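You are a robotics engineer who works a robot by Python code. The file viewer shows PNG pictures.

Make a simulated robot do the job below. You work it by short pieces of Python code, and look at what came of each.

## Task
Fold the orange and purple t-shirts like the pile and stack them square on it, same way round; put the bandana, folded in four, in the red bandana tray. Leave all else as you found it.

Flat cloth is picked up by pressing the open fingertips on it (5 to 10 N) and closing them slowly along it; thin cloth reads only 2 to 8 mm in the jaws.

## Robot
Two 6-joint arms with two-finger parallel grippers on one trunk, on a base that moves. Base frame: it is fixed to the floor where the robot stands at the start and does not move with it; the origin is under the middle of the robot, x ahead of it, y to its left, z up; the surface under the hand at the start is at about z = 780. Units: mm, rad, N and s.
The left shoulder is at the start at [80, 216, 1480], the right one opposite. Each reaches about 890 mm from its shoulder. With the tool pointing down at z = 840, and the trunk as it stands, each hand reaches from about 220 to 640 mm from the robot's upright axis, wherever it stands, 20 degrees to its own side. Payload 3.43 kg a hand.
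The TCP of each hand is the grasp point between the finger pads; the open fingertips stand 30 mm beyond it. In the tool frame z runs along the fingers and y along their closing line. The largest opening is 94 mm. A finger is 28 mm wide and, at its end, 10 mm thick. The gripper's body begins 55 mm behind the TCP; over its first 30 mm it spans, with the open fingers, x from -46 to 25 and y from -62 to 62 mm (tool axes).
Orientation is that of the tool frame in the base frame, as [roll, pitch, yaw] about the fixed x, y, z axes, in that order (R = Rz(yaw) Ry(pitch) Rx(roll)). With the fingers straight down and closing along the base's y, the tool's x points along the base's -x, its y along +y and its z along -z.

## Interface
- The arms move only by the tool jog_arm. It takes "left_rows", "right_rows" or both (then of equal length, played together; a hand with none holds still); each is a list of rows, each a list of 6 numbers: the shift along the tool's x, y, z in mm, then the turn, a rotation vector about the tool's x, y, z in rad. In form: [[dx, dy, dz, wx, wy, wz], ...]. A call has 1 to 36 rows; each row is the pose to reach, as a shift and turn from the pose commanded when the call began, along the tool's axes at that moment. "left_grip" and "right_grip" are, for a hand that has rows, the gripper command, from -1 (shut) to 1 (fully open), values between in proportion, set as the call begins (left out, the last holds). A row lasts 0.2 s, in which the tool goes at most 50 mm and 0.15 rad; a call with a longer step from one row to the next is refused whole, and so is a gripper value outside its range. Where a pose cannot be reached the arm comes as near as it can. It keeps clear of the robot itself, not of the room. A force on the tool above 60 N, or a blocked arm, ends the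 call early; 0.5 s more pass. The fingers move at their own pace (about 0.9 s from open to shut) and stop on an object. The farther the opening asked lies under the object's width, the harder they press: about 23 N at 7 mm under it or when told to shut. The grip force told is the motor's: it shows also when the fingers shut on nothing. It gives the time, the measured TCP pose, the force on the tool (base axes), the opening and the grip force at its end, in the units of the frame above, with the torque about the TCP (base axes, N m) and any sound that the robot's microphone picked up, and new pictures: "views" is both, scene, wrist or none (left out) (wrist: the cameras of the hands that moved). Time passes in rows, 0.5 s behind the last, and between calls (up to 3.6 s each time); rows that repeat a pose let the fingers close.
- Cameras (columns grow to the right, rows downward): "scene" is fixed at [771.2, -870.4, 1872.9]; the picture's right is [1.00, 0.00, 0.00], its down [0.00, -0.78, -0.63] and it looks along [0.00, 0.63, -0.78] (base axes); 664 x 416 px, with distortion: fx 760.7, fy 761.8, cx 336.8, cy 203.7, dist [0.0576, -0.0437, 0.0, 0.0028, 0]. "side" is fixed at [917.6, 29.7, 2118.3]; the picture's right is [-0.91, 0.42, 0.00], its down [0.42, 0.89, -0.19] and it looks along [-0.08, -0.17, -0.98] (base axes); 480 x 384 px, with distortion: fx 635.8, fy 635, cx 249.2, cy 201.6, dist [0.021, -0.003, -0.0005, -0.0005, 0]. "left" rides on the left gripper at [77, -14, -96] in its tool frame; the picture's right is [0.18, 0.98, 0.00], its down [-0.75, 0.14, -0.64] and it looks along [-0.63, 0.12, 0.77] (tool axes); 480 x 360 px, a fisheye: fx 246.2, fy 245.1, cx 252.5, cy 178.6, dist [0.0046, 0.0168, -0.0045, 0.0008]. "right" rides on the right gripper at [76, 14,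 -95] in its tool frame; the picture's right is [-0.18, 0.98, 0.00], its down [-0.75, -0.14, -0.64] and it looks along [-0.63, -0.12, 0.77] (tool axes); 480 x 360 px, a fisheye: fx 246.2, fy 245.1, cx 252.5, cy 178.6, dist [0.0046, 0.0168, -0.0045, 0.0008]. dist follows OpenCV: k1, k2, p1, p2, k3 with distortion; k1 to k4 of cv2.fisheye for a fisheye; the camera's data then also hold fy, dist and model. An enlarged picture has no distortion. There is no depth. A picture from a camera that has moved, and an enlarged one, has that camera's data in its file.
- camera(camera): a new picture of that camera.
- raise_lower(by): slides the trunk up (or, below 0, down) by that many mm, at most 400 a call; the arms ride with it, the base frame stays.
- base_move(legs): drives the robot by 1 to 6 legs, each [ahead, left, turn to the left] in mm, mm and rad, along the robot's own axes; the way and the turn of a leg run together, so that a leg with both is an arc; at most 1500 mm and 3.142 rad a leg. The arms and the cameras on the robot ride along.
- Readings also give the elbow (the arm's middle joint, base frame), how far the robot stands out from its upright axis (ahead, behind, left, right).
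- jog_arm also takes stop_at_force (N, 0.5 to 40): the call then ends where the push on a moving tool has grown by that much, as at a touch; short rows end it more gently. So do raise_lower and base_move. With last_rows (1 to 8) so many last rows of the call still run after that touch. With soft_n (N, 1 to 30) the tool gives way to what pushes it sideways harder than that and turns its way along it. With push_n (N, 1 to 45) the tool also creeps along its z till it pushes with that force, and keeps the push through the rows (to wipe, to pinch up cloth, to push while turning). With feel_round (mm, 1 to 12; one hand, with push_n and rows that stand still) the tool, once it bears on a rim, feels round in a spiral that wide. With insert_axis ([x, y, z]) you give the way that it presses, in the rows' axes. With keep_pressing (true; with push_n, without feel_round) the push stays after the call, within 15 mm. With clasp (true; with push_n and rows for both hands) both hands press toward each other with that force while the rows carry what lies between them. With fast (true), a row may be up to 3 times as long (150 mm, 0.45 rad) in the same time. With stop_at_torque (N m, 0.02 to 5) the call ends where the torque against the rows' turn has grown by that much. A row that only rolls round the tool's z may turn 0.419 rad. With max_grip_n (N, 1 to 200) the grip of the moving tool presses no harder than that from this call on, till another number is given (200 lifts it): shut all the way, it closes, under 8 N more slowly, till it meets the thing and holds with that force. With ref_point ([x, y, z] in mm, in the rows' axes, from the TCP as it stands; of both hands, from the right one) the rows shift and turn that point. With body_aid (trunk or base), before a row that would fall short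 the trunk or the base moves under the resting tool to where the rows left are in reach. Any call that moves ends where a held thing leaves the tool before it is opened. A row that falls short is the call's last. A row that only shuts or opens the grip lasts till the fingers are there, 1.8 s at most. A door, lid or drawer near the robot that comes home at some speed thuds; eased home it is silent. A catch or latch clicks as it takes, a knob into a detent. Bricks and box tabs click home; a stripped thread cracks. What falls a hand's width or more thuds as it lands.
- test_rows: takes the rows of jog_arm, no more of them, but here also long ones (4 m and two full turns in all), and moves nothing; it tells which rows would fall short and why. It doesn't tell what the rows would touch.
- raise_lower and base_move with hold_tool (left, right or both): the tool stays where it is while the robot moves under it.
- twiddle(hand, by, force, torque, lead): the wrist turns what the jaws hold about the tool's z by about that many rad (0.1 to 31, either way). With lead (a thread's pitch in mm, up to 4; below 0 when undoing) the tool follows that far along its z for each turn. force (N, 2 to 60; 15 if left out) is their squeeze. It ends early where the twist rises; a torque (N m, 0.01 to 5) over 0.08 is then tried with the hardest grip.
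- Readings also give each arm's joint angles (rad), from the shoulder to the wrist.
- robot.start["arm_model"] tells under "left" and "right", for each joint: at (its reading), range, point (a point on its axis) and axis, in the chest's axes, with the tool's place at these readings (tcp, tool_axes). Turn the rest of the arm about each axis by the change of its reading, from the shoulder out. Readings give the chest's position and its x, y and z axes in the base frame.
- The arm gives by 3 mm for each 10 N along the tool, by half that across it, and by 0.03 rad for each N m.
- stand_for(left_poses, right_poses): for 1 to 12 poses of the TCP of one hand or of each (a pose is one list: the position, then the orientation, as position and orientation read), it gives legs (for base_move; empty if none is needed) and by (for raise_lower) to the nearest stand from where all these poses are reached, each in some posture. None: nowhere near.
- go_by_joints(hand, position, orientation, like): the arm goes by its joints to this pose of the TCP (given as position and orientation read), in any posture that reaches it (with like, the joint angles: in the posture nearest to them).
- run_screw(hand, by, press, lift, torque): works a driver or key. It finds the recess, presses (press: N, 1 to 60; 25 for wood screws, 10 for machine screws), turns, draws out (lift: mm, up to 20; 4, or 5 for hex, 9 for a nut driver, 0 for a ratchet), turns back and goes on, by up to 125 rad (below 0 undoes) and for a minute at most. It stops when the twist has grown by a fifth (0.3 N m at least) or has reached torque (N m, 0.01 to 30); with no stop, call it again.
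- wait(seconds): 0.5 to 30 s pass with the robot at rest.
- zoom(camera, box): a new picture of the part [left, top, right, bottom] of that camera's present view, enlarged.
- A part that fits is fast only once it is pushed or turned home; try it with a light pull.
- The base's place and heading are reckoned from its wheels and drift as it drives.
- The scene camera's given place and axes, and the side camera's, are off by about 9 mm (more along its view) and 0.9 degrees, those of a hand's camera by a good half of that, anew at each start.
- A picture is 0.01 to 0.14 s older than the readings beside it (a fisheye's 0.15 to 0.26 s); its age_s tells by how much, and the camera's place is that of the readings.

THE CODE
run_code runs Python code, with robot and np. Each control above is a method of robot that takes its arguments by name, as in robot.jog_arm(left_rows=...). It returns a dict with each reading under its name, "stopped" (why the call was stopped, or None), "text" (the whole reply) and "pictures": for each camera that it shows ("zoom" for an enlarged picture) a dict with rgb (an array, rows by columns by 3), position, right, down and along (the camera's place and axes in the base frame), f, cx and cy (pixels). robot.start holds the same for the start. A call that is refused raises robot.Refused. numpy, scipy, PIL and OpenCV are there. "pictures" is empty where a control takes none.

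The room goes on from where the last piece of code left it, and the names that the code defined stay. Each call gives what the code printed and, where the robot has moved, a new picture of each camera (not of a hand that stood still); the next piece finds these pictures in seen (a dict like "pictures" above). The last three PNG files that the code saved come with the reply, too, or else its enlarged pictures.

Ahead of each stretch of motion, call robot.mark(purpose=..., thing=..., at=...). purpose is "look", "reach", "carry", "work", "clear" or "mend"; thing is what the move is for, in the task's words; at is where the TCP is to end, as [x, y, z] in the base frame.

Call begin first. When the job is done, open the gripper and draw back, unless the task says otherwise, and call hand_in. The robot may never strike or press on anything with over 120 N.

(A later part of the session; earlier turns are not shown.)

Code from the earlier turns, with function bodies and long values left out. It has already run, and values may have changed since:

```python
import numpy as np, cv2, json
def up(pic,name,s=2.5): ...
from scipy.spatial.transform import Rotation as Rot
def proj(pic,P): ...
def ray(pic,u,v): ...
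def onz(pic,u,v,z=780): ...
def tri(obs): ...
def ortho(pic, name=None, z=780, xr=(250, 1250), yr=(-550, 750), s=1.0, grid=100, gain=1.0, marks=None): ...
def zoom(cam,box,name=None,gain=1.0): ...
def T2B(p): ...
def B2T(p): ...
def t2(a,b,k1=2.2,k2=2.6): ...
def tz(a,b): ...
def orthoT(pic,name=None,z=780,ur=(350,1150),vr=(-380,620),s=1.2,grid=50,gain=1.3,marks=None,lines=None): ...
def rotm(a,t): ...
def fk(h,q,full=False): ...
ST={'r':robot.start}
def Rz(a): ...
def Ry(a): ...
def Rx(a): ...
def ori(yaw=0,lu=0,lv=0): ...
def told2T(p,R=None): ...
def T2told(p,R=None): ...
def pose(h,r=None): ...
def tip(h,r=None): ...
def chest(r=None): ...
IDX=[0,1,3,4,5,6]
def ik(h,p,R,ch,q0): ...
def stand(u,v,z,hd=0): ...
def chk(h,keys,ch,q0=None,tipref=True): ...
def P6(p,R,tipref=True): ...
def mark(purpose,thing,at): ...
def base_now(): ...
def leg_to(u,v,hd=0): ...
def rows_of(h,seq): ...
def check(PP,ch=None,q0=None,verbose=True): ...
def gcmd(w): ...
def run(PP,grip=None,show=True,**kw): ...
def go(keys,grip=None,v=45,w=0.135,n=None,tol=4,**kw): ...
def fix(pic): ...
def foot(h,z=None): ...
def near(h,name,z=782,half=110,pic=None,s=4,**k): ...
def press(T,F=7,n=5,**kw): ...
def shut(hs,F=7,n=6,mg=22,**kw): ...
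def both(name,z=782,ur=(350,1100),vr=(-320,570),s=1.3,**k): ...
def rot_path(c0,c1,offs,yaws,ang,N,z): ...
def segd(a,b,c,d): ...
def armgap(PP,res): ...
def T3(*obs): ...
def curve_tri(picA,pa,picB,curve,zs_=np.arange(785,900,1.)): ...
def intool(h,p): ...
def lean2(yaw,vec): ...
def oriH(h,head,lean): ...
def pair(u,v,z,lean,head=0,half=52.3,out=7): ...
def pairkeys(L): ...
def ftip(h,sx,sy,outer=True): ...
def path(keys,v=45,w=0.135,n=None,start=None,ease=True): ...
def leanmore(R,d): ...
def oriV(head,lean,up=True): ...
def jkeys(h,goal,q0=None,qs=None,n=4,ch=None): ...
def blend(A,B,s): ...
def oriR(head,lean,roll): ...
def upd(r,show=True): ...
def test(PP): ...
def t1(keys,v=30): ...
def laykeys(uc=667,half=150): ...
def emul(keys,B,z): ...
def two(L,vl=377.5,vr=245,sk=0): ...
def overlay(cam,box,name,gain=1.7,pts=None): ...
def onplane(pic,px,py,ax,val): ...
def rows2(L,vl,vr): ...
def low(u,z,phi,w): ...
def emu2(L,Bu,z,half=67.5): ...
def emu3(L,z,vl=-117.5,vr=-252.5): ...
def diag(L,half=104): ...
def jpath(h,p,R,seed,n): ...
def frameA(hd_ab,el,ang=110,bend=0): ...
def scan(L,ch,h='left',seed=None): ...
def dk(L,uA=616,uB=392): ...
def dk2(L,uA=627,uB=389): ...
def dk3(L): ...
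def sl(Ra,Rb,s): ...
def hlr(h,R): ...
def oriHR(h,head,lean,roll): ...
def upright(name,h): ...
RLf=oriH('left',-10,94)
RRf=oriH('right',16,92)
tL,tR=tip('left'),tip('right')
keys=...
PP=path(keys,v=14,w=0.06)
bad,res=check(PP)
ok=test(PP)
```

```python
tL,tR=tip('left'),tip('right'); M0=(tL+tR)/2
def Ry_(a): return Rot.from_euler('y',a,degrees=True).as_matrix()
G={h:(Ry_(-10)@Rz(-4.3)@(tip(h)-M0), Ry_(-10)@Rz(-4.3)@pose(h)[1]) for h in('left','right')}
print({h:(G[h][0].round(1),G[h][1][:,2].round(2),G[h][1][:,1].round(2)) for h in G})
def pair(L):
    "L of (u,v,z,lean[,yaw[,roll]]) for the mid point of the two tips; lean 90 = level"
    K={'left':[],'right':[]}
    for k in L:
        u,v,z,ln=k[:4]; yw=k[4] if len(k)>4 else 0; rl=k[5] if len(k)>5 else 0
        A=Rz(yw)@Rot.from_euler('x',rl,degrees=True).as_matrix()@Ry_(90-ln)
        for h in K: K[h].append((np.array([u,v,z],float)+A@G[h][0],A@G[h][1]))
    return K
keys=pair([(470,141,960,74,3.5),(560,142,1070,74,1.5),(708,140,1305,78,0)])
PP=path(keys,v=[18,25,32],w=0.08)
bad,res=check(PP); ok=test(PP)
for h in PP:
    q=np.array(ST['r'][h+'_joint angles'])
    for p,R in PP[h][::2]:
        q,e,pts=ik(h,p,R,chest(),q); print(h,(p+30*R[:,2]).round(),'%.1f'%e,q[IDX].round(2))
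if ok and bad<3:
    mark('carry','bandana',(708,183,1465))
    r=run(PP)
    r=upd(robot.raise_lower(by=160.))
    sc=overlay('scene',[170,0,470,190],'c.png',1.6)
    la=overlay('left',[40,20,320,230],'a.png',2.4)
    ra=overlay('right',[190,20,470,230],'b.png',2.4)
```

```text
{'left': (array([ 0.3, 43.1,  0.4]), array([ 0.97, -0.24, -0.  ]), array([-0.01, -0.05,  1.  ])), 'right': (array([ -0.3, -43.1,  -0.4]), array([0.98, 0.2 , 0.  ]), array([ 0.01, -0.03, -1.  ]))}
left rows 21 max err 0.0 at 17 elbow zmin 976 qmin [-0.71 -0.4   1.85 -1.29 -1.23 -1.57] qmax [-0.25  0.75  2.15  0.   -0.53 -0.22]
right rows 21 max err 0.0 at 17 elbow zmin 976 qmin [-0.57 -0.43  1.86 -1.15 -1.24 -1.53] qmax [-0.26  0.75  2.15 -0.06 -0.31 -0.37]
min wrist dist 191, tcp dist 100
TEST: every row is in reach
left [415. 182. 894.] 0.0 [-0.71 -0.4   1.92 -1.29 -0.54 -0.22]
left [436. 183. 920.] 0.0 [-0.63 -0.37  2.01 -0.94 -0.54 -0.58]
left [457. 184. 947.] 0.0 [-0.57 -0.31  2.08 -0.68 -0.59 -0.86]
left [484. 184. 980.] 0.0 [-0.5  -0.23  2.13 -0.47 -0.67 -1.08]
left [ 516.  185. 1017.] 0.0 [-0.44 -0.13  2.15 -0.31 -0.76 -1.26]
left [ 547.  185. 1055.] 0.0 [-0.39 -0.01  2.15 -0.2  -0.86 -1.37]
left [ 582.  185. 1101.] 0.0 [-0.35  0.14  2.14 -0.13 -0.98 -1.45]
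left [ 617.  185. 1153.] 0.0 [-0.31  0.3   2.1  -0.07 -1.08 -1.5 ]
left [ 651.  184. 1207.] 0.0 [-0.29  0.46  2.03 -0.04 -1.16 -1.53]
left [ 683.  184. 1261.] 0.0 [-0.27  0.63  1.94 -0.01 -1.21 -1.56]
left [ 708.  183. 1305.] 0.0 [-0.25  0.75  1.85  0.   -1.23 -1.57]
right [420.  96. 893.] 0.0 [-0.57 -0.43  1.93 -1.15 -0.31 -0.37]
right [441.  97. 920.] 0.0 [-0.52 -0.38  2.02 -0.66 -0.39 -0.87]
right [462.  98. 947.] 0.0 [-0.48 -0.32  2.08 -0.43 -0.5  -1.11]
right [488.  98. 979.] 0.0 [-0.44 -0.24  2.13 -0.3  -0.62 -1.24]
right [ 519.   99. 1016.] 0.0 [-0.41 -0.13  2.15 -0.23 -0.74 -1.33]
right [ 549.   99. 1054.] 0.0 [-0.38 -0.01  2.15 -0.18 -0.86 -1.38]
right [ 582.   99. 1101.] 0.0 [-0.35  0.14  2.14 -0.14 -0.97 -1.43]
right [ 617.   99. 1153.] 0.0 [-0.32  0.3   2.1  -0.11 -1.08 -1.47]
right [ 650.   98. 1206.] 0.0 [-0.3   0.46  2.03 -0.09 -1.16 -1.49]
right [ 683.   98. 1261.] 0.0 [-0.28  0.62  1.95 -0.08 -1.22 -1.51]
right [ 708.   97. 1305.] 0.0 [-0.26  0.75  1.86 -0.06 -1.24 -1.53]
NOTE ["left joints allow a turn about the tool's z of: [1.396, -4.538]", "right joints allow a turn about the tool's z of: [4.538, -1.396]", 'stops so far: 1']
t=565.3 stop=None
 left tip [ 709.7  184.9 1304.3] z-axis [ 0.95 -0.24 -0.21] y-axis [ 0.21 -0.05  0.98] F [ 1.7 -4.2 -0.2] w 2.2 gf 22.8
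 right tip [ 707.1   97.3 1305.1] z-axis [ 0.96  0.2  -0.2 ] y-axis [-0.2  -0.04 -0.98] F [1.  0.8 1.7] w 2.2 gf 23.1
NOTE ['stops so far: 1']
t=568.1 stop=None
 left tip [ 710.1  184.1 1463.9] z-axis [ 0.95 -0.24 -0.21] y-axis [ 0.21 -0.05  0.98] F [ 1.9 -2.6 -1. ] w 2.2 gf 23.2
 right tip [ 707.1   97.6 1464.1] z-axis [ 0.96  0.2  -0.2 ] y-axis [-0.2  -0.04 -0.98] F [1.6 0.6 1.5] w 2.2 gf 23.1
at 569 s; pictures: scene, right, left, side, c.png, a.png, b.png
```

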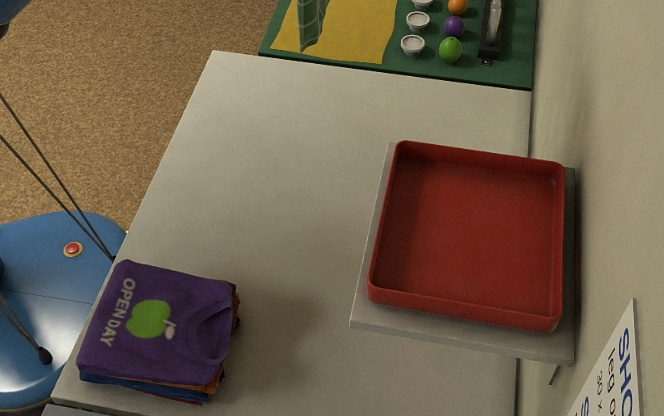

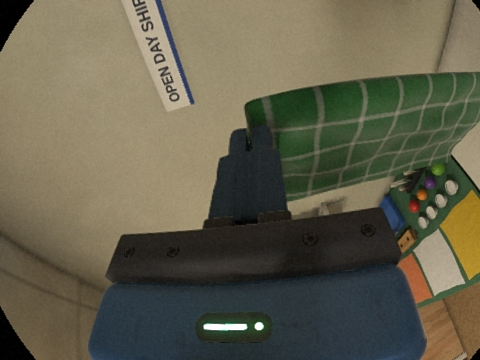

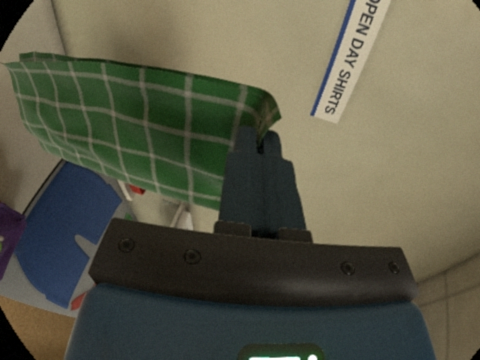

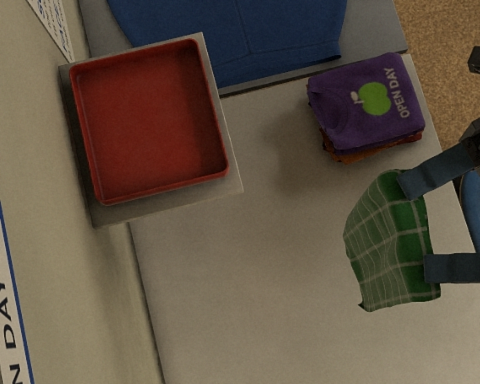

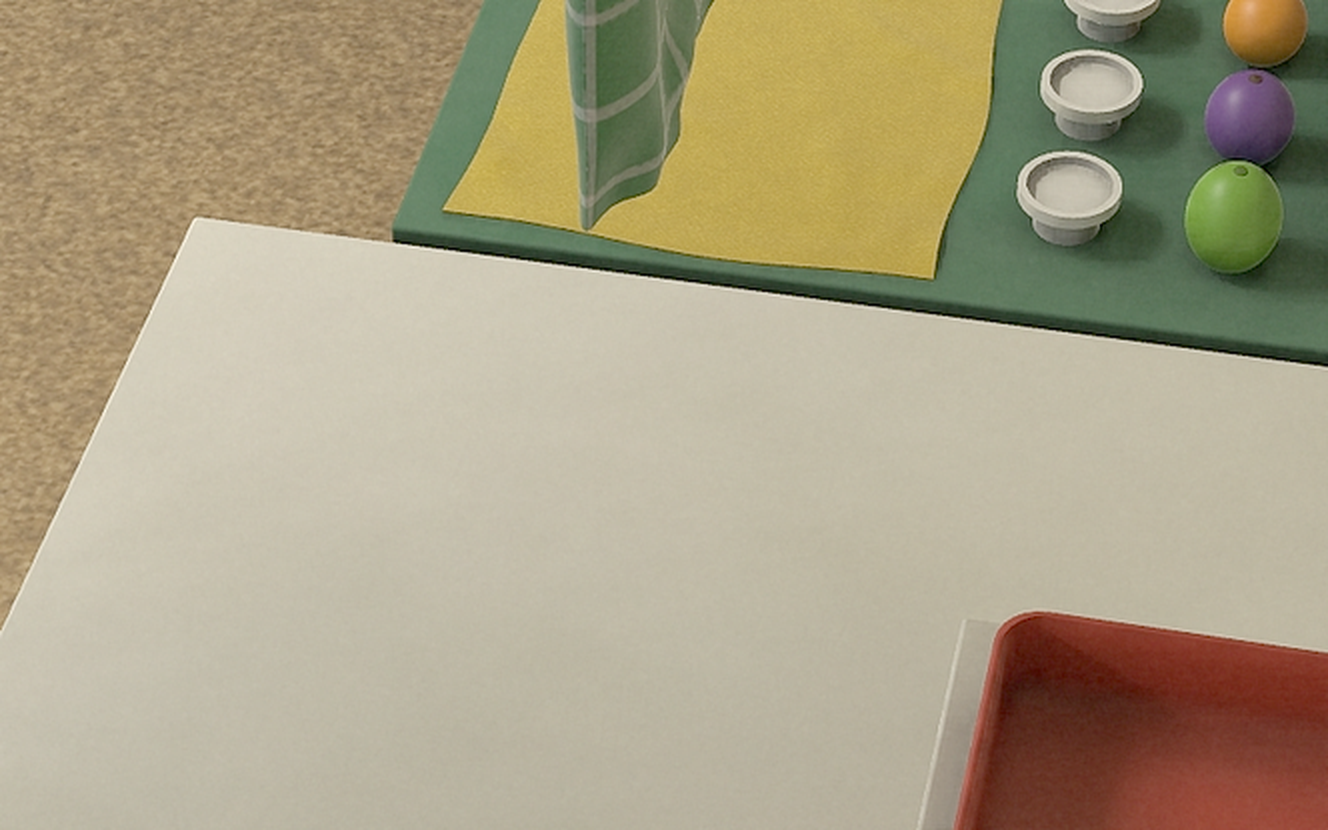

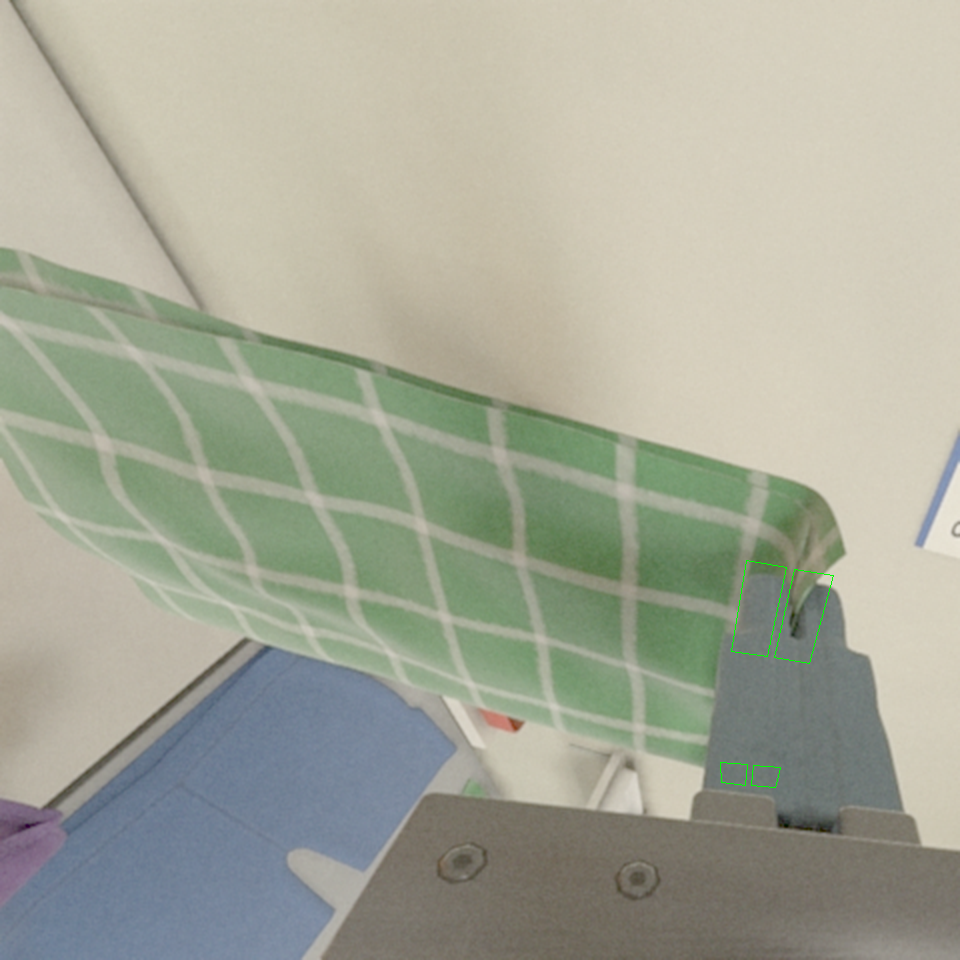

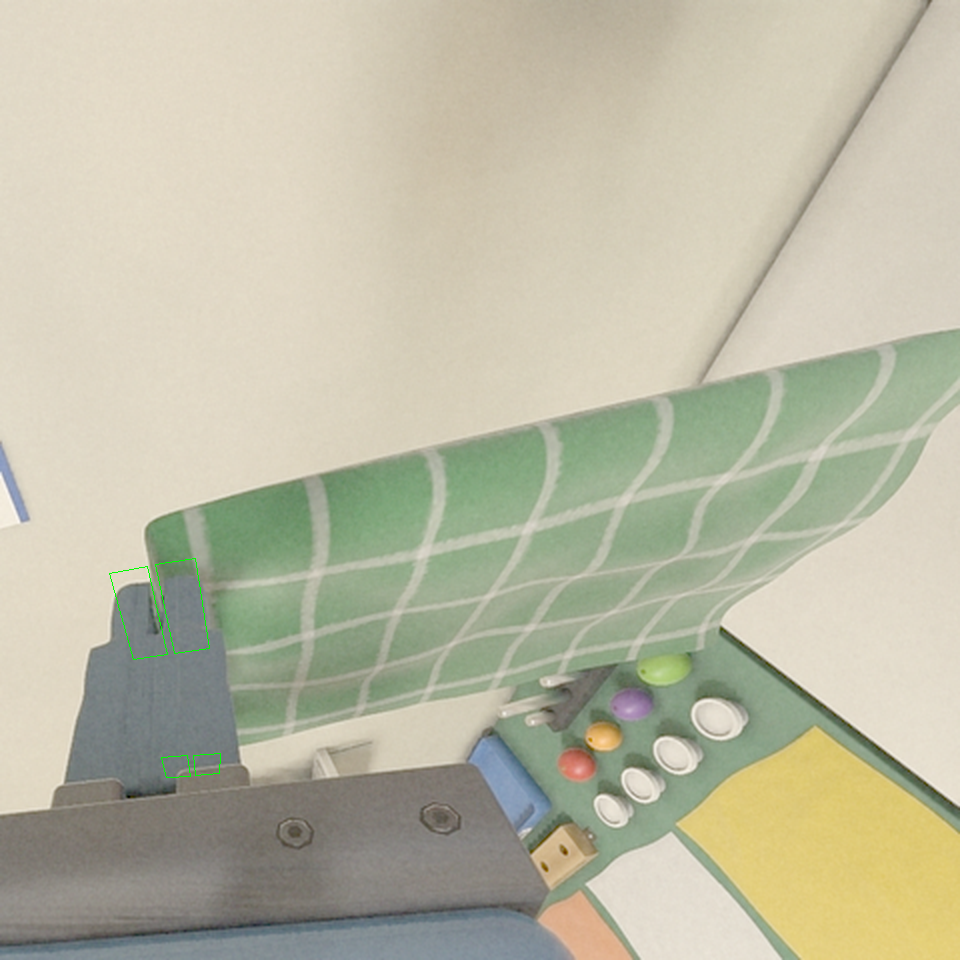

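```python
s1=overlay('side',[330,150,470,330],'c.png',1.8)
ra=overlay('right',[215,80,305,170],'b.png',2.6)
la=overlay('left',[215,75,305,165],'a.png',2.6)
```

```text
at 569 s; pictures: c.png, b.png, a.png
```

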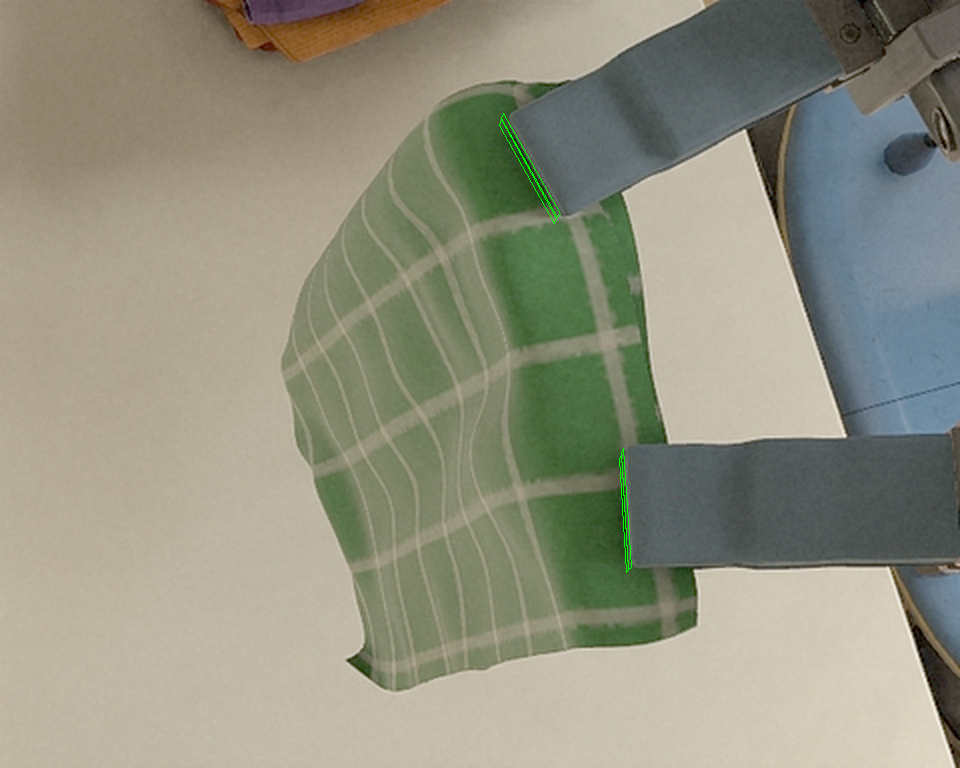

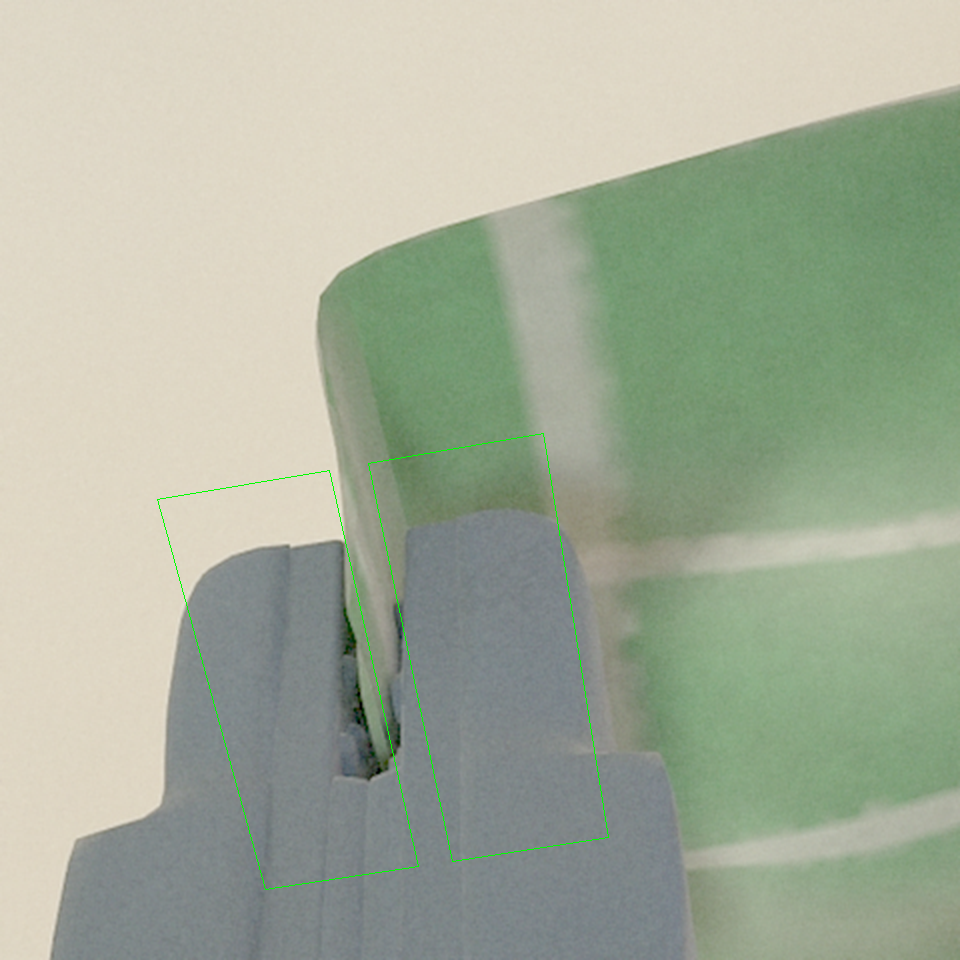

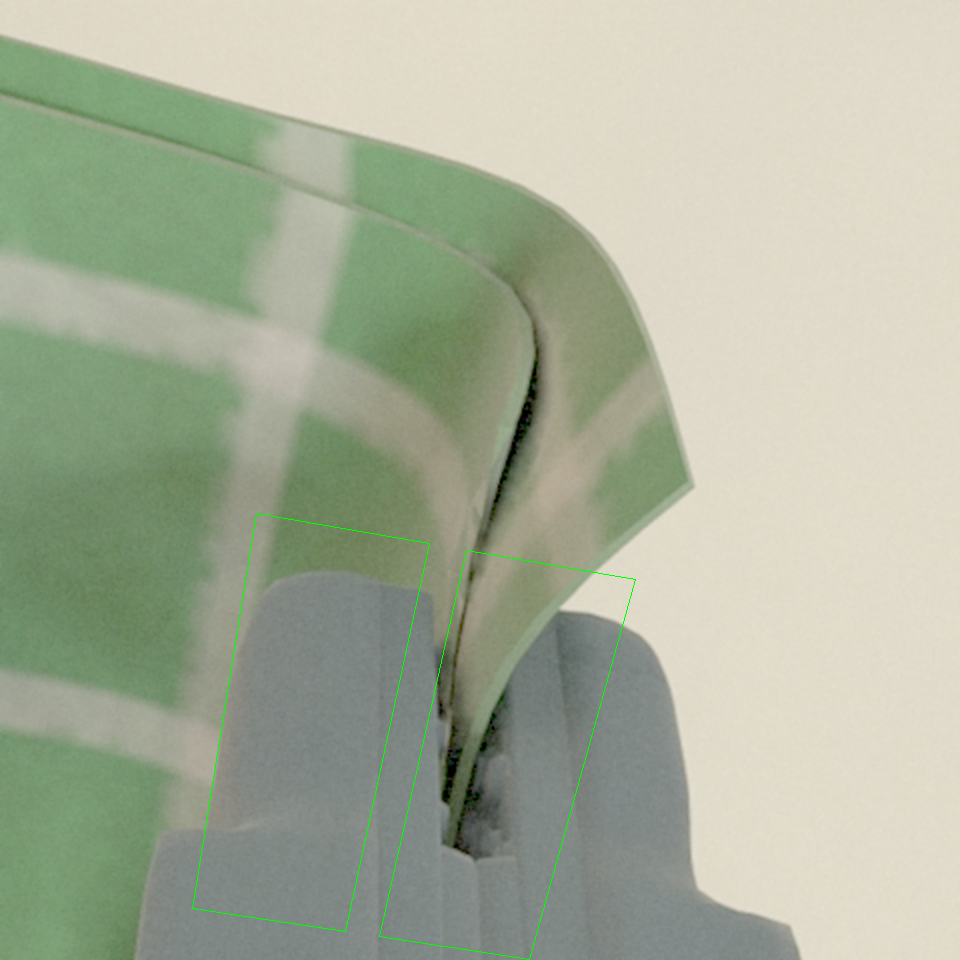

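```python
mark('carry','bandana',(868,-115,1464))
print(base_now(),leg_to(120,-158,0))
r=upd(robot.base_move(legs=[leg_to(120,-158,0)]))
print(base_now())
s1=overlay('side',[60,0,330,230],'c.png',1.8)
sc=overlay('scene',[340,20,600,340],'b.png',1.8)
```

```text
[-4.69381562e+01  1.42285103e+02  1.01351247e-01] [166.67252359101465, -300.43267471914766, -0.0017689129554159522]
NOTE ['stops so far: 1']
t=572.0 stop=None
 left tip [ 877.8 -120.8 1463.4] z-axis [ 0.95 -0.25 -0.21] y-axis [ 0.2  -0.05  0.98] F [ 2.  -4.3  0.7] w 2.2 gf 23.1
 right tip [ 874.9 -208.1 1463.8] z-axis [ 0.96  0.2  -0.2 ] y-axis [-0.2  -0.03 -0.98] F [0.2 0.7 1.4] w 2.2 gf 22.7
[ 117.3516395  -158.28316333    0.15864703]
at 573 s; pictures: scene, right, left, side, c.png, b.png
```

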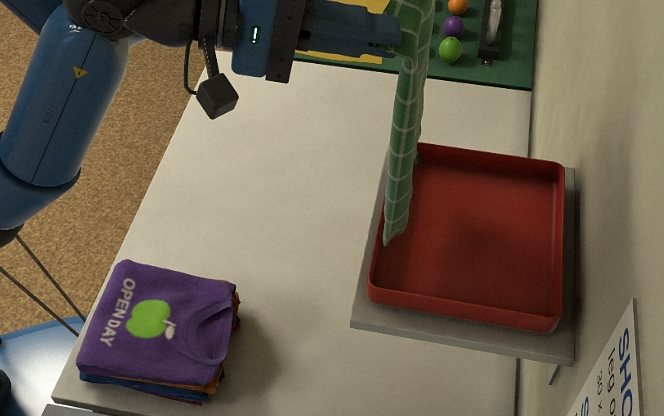

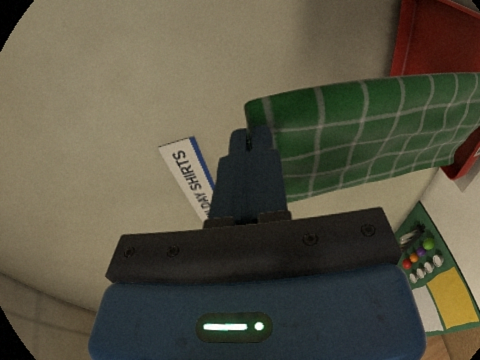

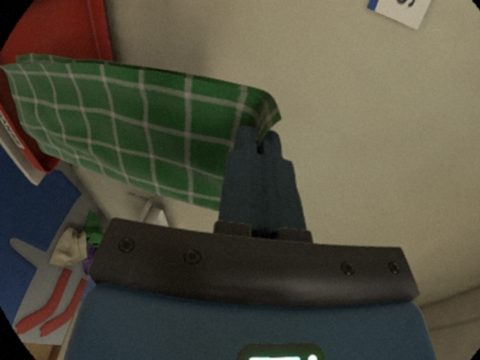

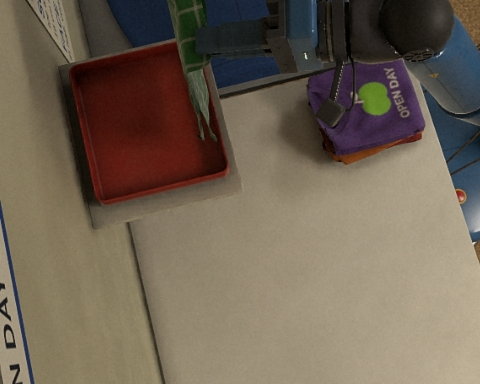

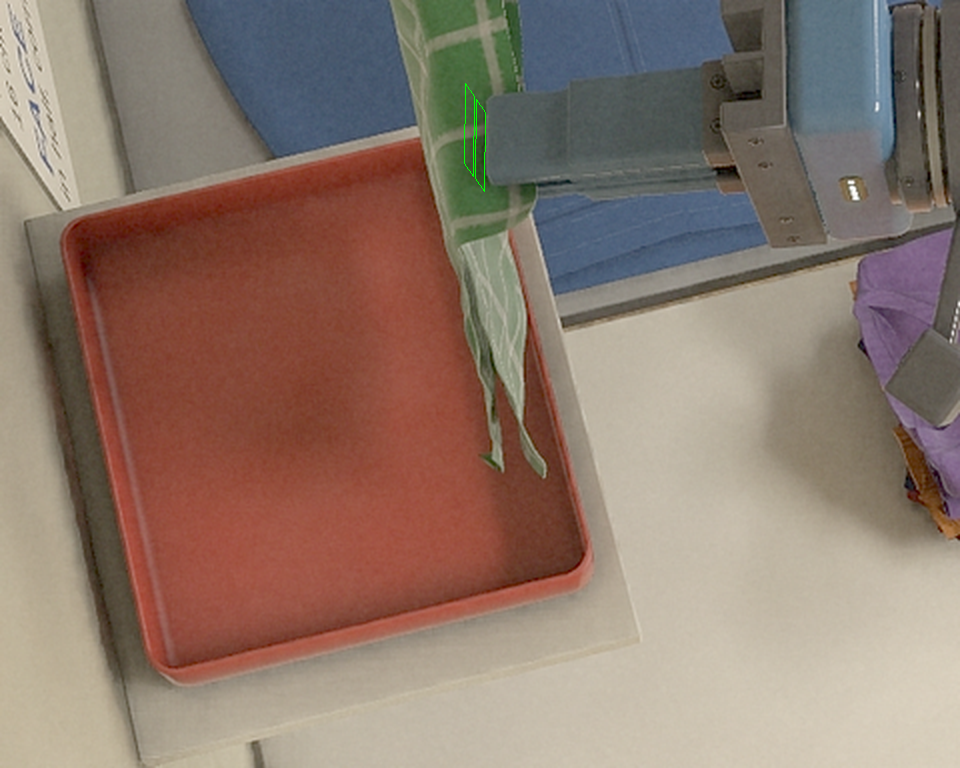

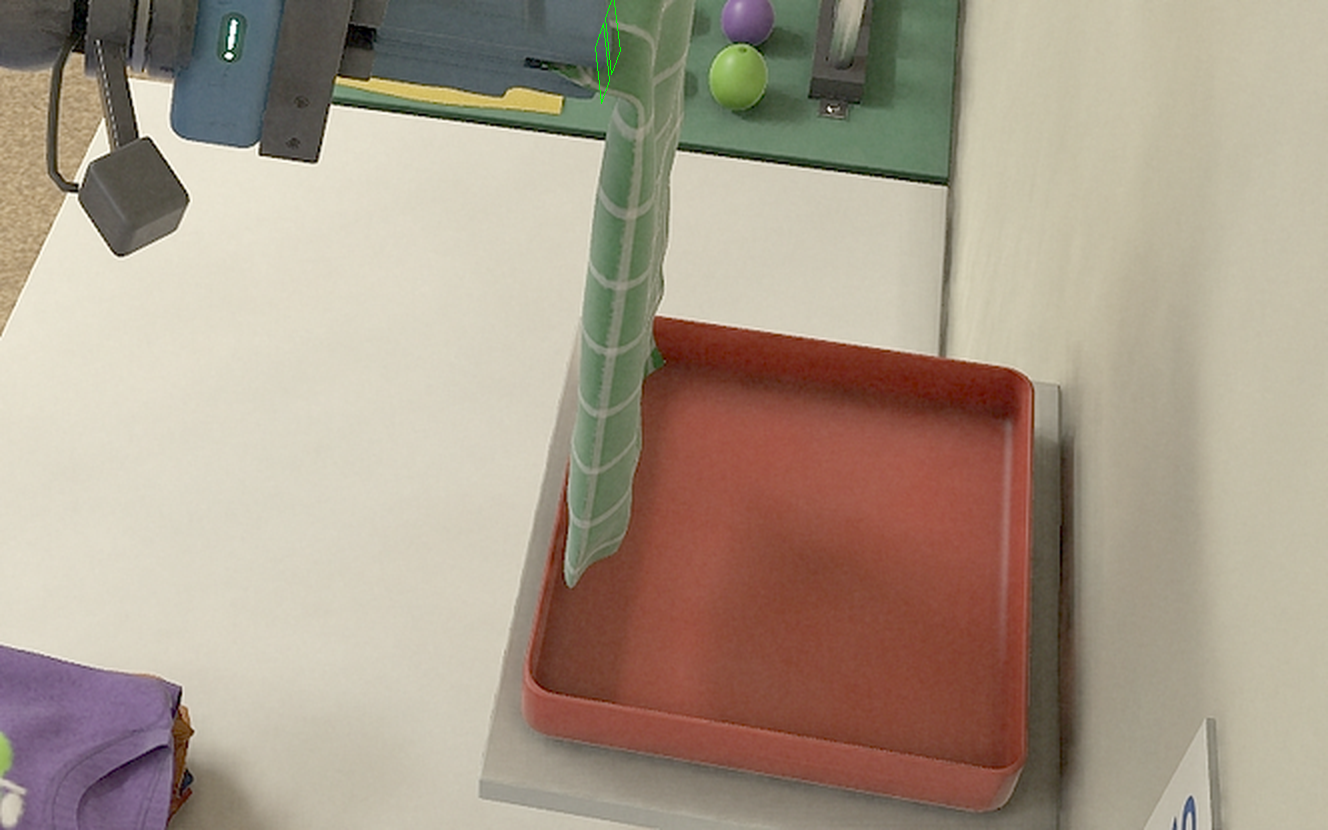

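```python
print('upper corner',T3((sc,660,362),(s1,485,460)))
print('lower corner z1198',onplane(s1,543,475,2,1198))
print('crease bottom at v', [onplane(sc,571,586,1,v) for v in(-235,-228,-220)])
print('rim side', [onplane(s1,*p,2,1170) for p in[(68,240),(148,640),(588,545),(520,270),(100,212),(400,141),(190,668),(560,575)]])
print('rim scene',[onplane(sc,*p,2,1170) for p in[(527,670),(560,505),(1030,390),(1024,750),(560,694),(990,767),(680,319),(1000,366)]])
print('rim corners',T3((sc,1024,374),(s1,160,665)),T3((sc,1018,765),(s1,72,222)))
print('floor far corner',T3((sc,1008,420),(s1,168,640)))
print('left tip top corners by side',onplane(s1,487,97,2,1472),onplane(s1,490,183,2,1472),tip('left'),[np.round(p) for p in foot('left')[0][:4]],[np.round(p) for p in foot('left')[1][:4]])
la=overlay('left',[0,20,140,160],'a.png',2.4)
ra=overlay('right',[350,40,480,190],'b.png',2.4)
```

```text
upper corner (array([ 902.,  -96., 1198.]), array([0.2, 0.2]))
lower corner z1198 [ 879.  -82. 1198.]
crease bottom at v [array([ 880., -235., 1206.]), array([ 879., -228., 1197.]), array([ 879., -220., 1186.])]
rim side [array([1067., -260., 1170.]), array([1072.,  -61., 1170.]), array([ 867.,  -53., 1170.]), array([ 864., -191., 1170.]), array([1050., -270., 1170.]), array([ 904., -269., 1170.]), array([1056.,  -43., 1170.]), array([ 883.,  -42., 1170.])]
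rim scene [array([ 866., -255., 1170.]), array([ 867., -165., 1170.]), array([1076.,  -56., 1170.]), array([1073., -258., 1170.]), array([ 881., -265., 1170.]), array([1059., -268., 1170.]), array([ 908.,  -40., 1170.]), array([1062.,  -43., 1170.])]
rim corners (array([1071.,  -48., 1171.]), array([2., 2.])) (array([1066., -267., 1173.]), array([3.1, 3.1]))
floor far corner (array([1067.,  -63., 1154.]), array([1.6, 1.6]))
left tip top corners by side [ 871. -129. 1472.] [ 877. -100. 1472.] [ 877.79713601 -120.78258814 1463.41091896] [array([ 874., -134., 1462.]), array([ 881., -107., 1462.]), array([ 879., -107., 1453.]), array([ 872., -134., 1453.])] [array([ 874., -134., 1465.]), array([ 882., -107., 1464.]), array([ 884., -108., 1474.]), array([ 877., -135., 1474.])]
at 573 s; pictures: a.png, b.png
```

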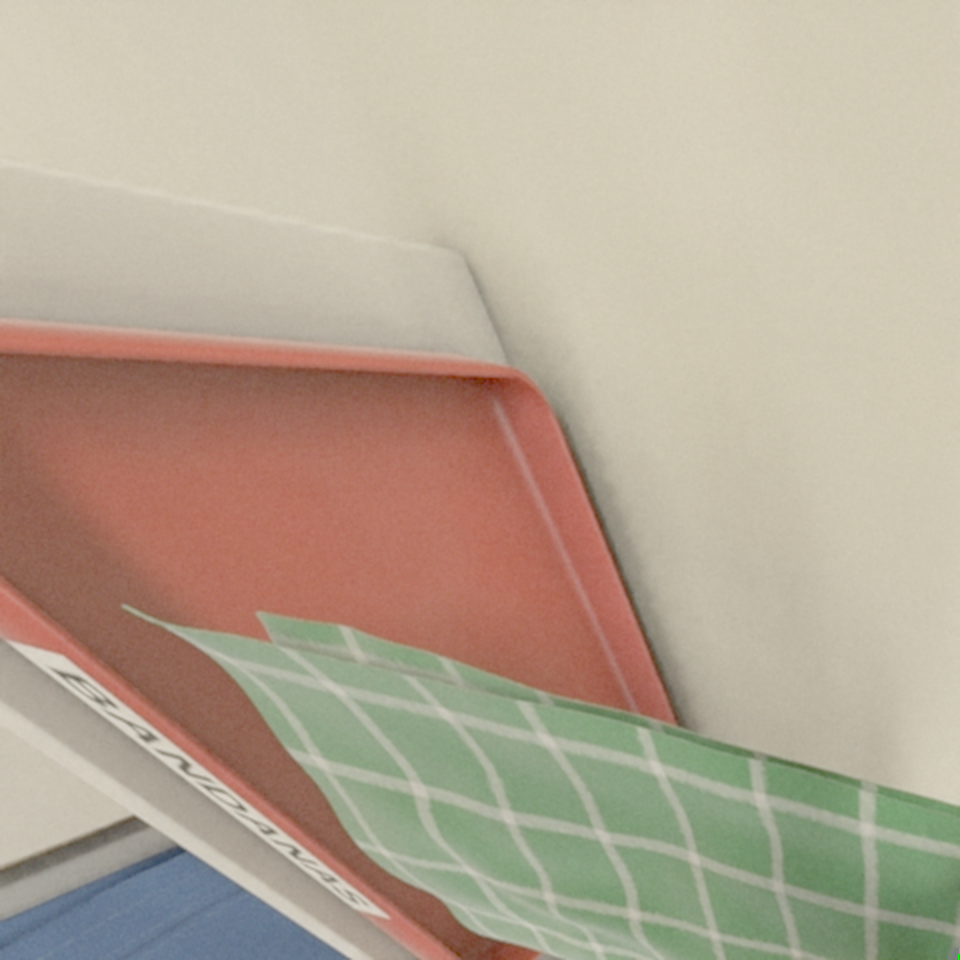

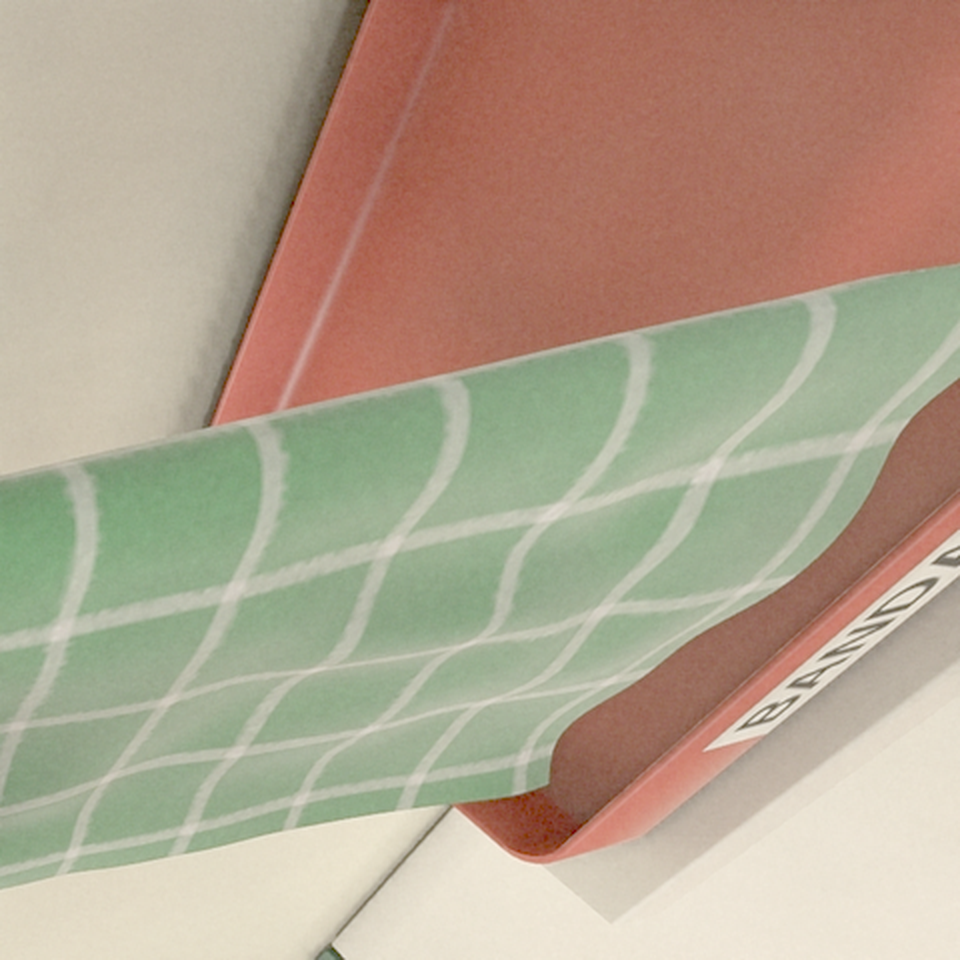

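```python
mark('work','bandana',(1040,-121,1312))
keys=pair([(880,-164,1428,78),(894,-164,1404,78),(940,-164,1382,77),(990,-164,1350,75),(1040,-164,1312,72)])
PP=path(keys,v=[14,13,16,16,15],w=0.08)
bad,res=check(PP); ok=test(PP)
if ok and bad<3:
    r=run(PP)
    s1=overlay('side',[40,0,270,225],'c.png',1.8)
    sc=overlay('scene',[340,100,600,340],'b.png',1.8)
    la=overlay('left',[0,40,300,300],'a.png',2.4)
```

```text
left rows 17 max err 0.0 at 11 elbow zmin 1237 qmin [-0.25  0.66  0.88  0.   -1.21 -1.66] qmax [-0.19  0.98  1.84  0.12 -0.6  -1.57]
right rows 17 max err 0.0 at 11 elbow zmin 1235 qmin [-0.27  0.66  0.9  -0.06 -1.22 -1.57] qmax [-0.19  0.97  1.86  0.03 -0.6  -1.52]
min wrist dist 191, tcp dist 100
TEST: every row is in reach
NOTE ["left joints allow a turn about the tool's z of: [1.222, -4.538]", "right joints allow a turn about the tool's z of: [4.538, -1.396]", 'stops so far: 1']
t=578.0 stop=None
 left tip [1040.3 -119.7 1313.1] z-axis [ 0.92 -0.25 -0.3 ] y-axis [ 0.3  -0.04  0.95] F [-0.  -3.7  1.1] w 2.2 gf 22.9
 right tip [1038.1 -205.  1312.4] z-axis [ 0.93  0.2  -0.3 ] y-axis [-0.3  -0.03 -0.95] F [ 1.7 -0.1  1.5] w 2.2 gf 23.3
at 578 s; pictures: scene, right, left, side, c.png, b.png, a.png
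```

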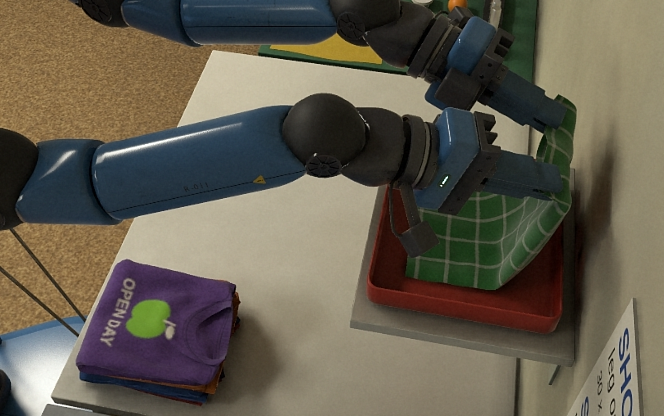

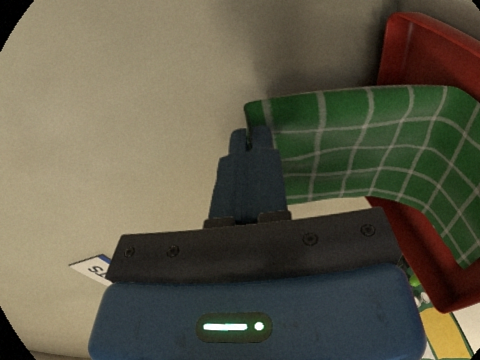

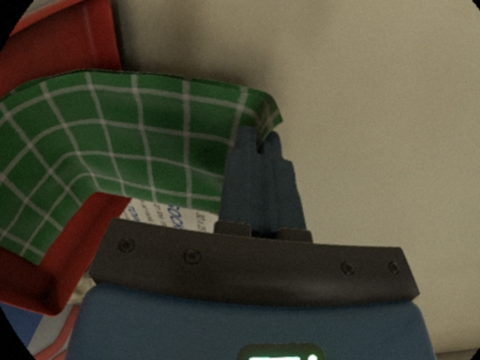

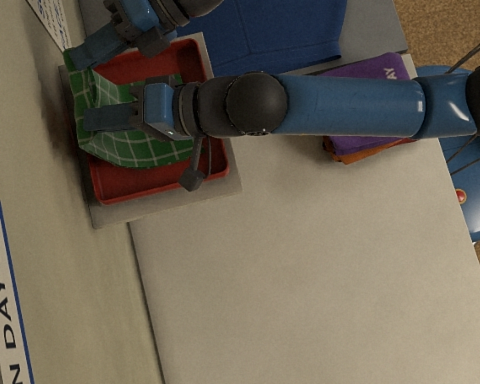

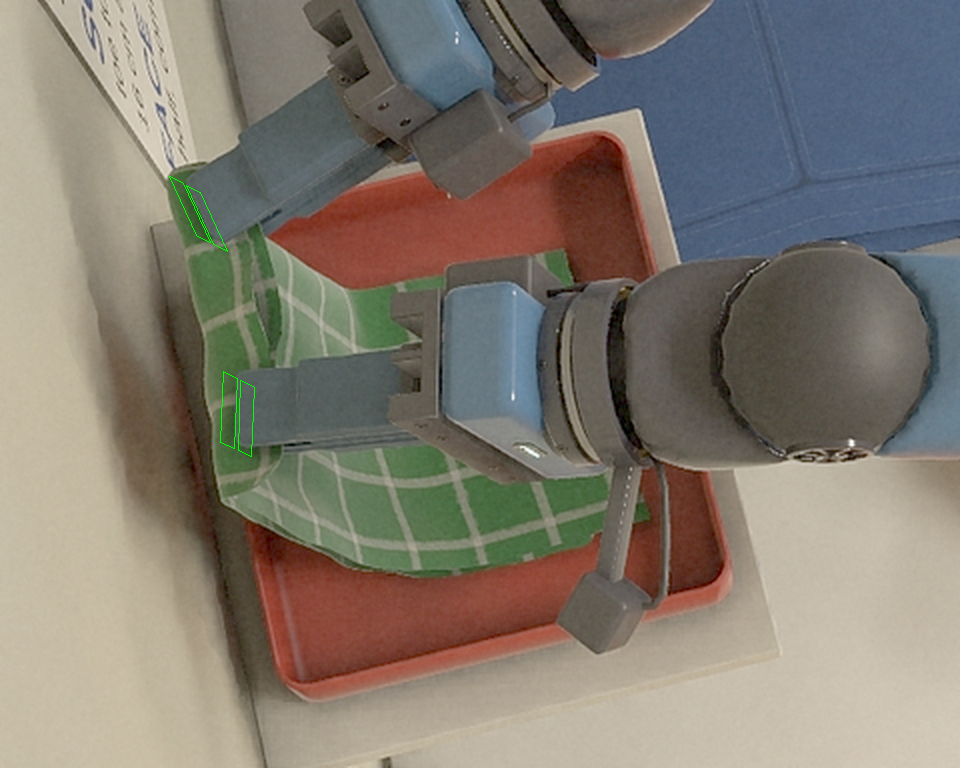

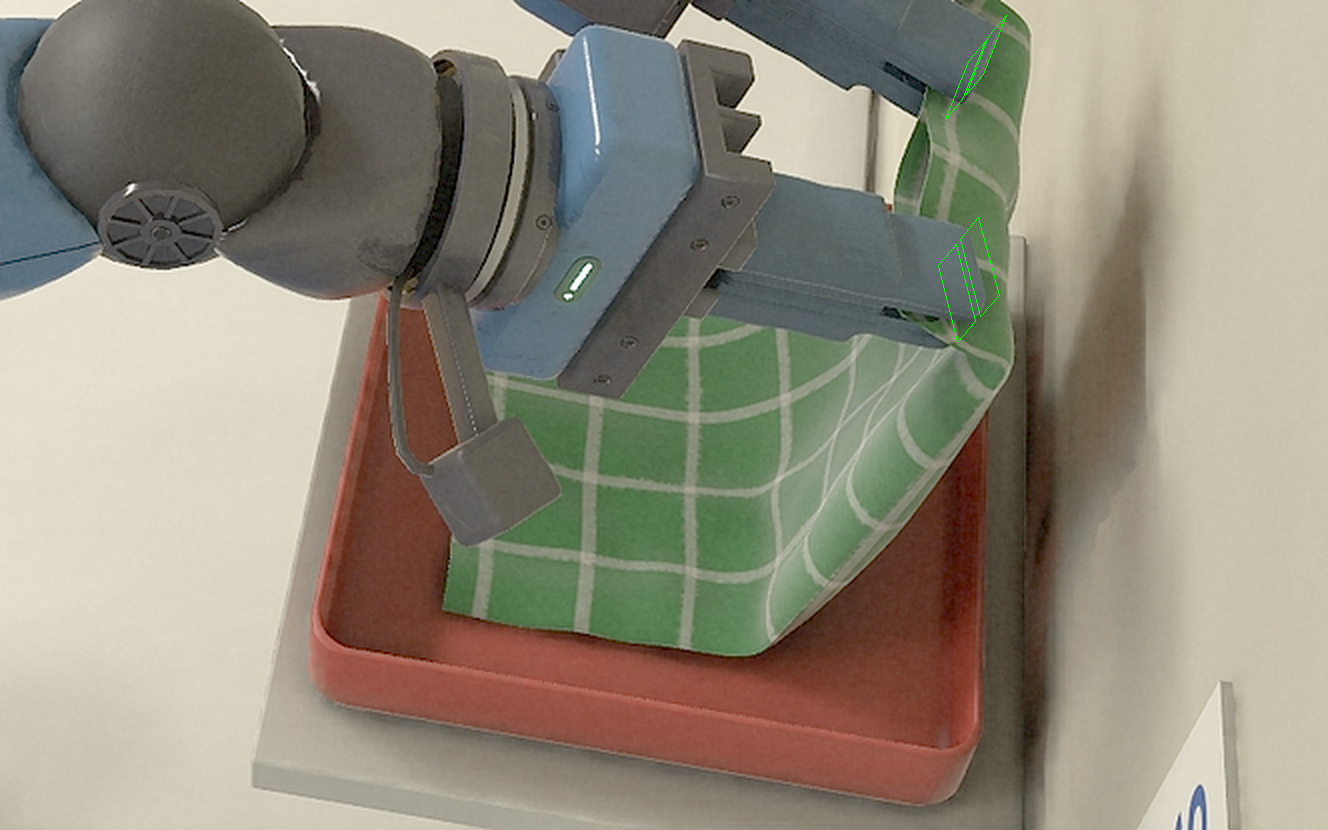

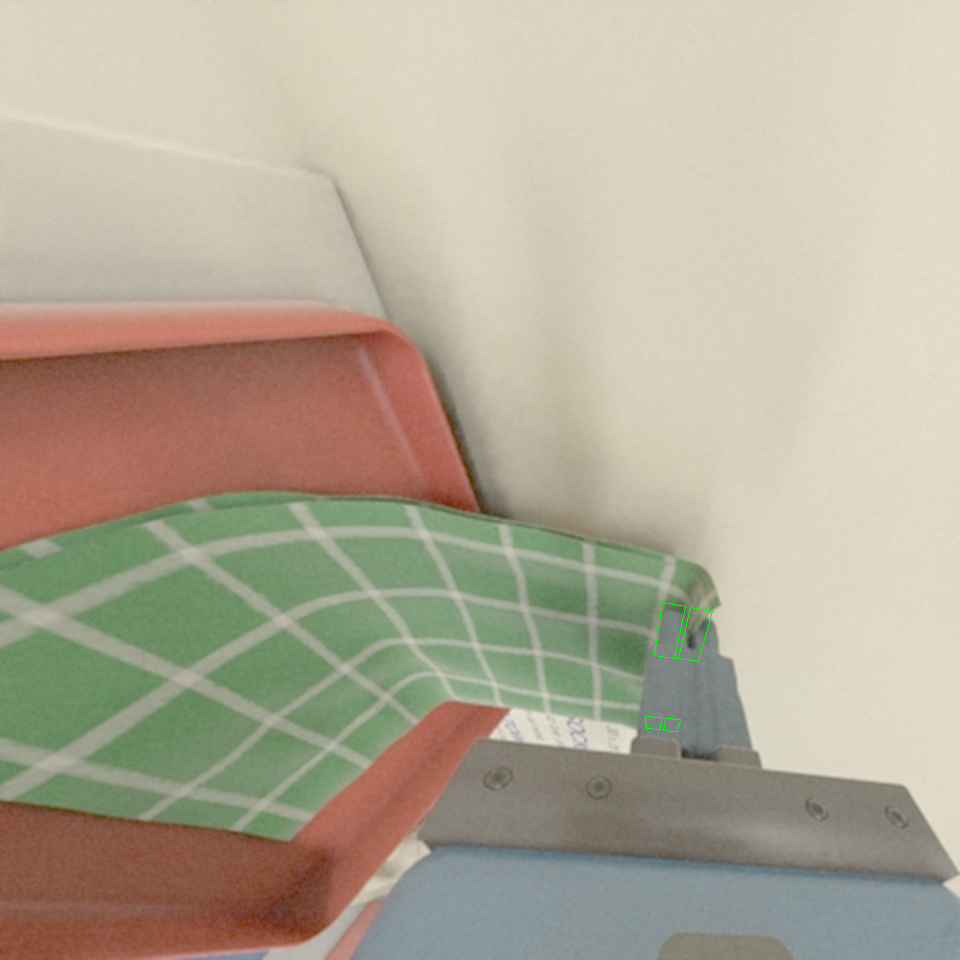

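```python
print('crease corner',T3((sc,443,608),(s1,562,250)), 'by left',T3((la,292,839),(s1,562,250)),onplane(la,292,839,2,1141))
print('open corner',onplane(s1,648,519,2,1141))
print('open side',[onplane(s1,*p,2,1142) for p in[(560,548),(487,567)]],'crease side',[onplane(s1,*p,2,1142) for p in[(500,262),(430,280)]],[onplane(sc,*p,2,1142) for p in[(443,608),(580,632),(690,650)]])
ra=overlay('right',[370,130,480,320],'b.png',2.4)
print('tips by side',onplane(s1,238,372,2,1321),onplane(s1,236,443,2,1321),[np.round(p) for p in foot('left')[1][2:4]])
print('right', onplane(s1,187,178,2,1321),onplane(s1,222,240,2,1321),[np.round(p) for p in foot('right')[0][2:4]])
print('held corners',T3((s1,218,497),(sc,1003,2)))
```

```text
crease corner (array([ 904., -226., 1143.]), array([0.4, 0.4])) by left (array([ 905., -219., 1162.]), array([1.7, 1.7])) [ 903. -244. 1141.]
open corner [ 897.  -88. 1141.]
open side [array([ 939.,  -84., 1142.]), array([ 974.,  -84., 1142.])] crease side [array([ 934., -228., 1142.]), array([ 968., -228., 1142.])] [array([ 905., -226., 1142.]), array([ 950., -227., 1142.]), array([ 986., -228., 1142.])]
tips by side [1035. -133. 1321.] [1042. -105. 1321.] [array([1047., -107., 1323.]), array([1040., -134., 1324.])]
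right [1038. -216. 1321.] [1030. -188. 1321.] [array([1044., -218., 1323.]), array([1039., -191., 1323.])]
held corners (array([1052.,  -89., 1313.]), array([2.8, 2.8]))
at 578 s; pictures: b.png
```

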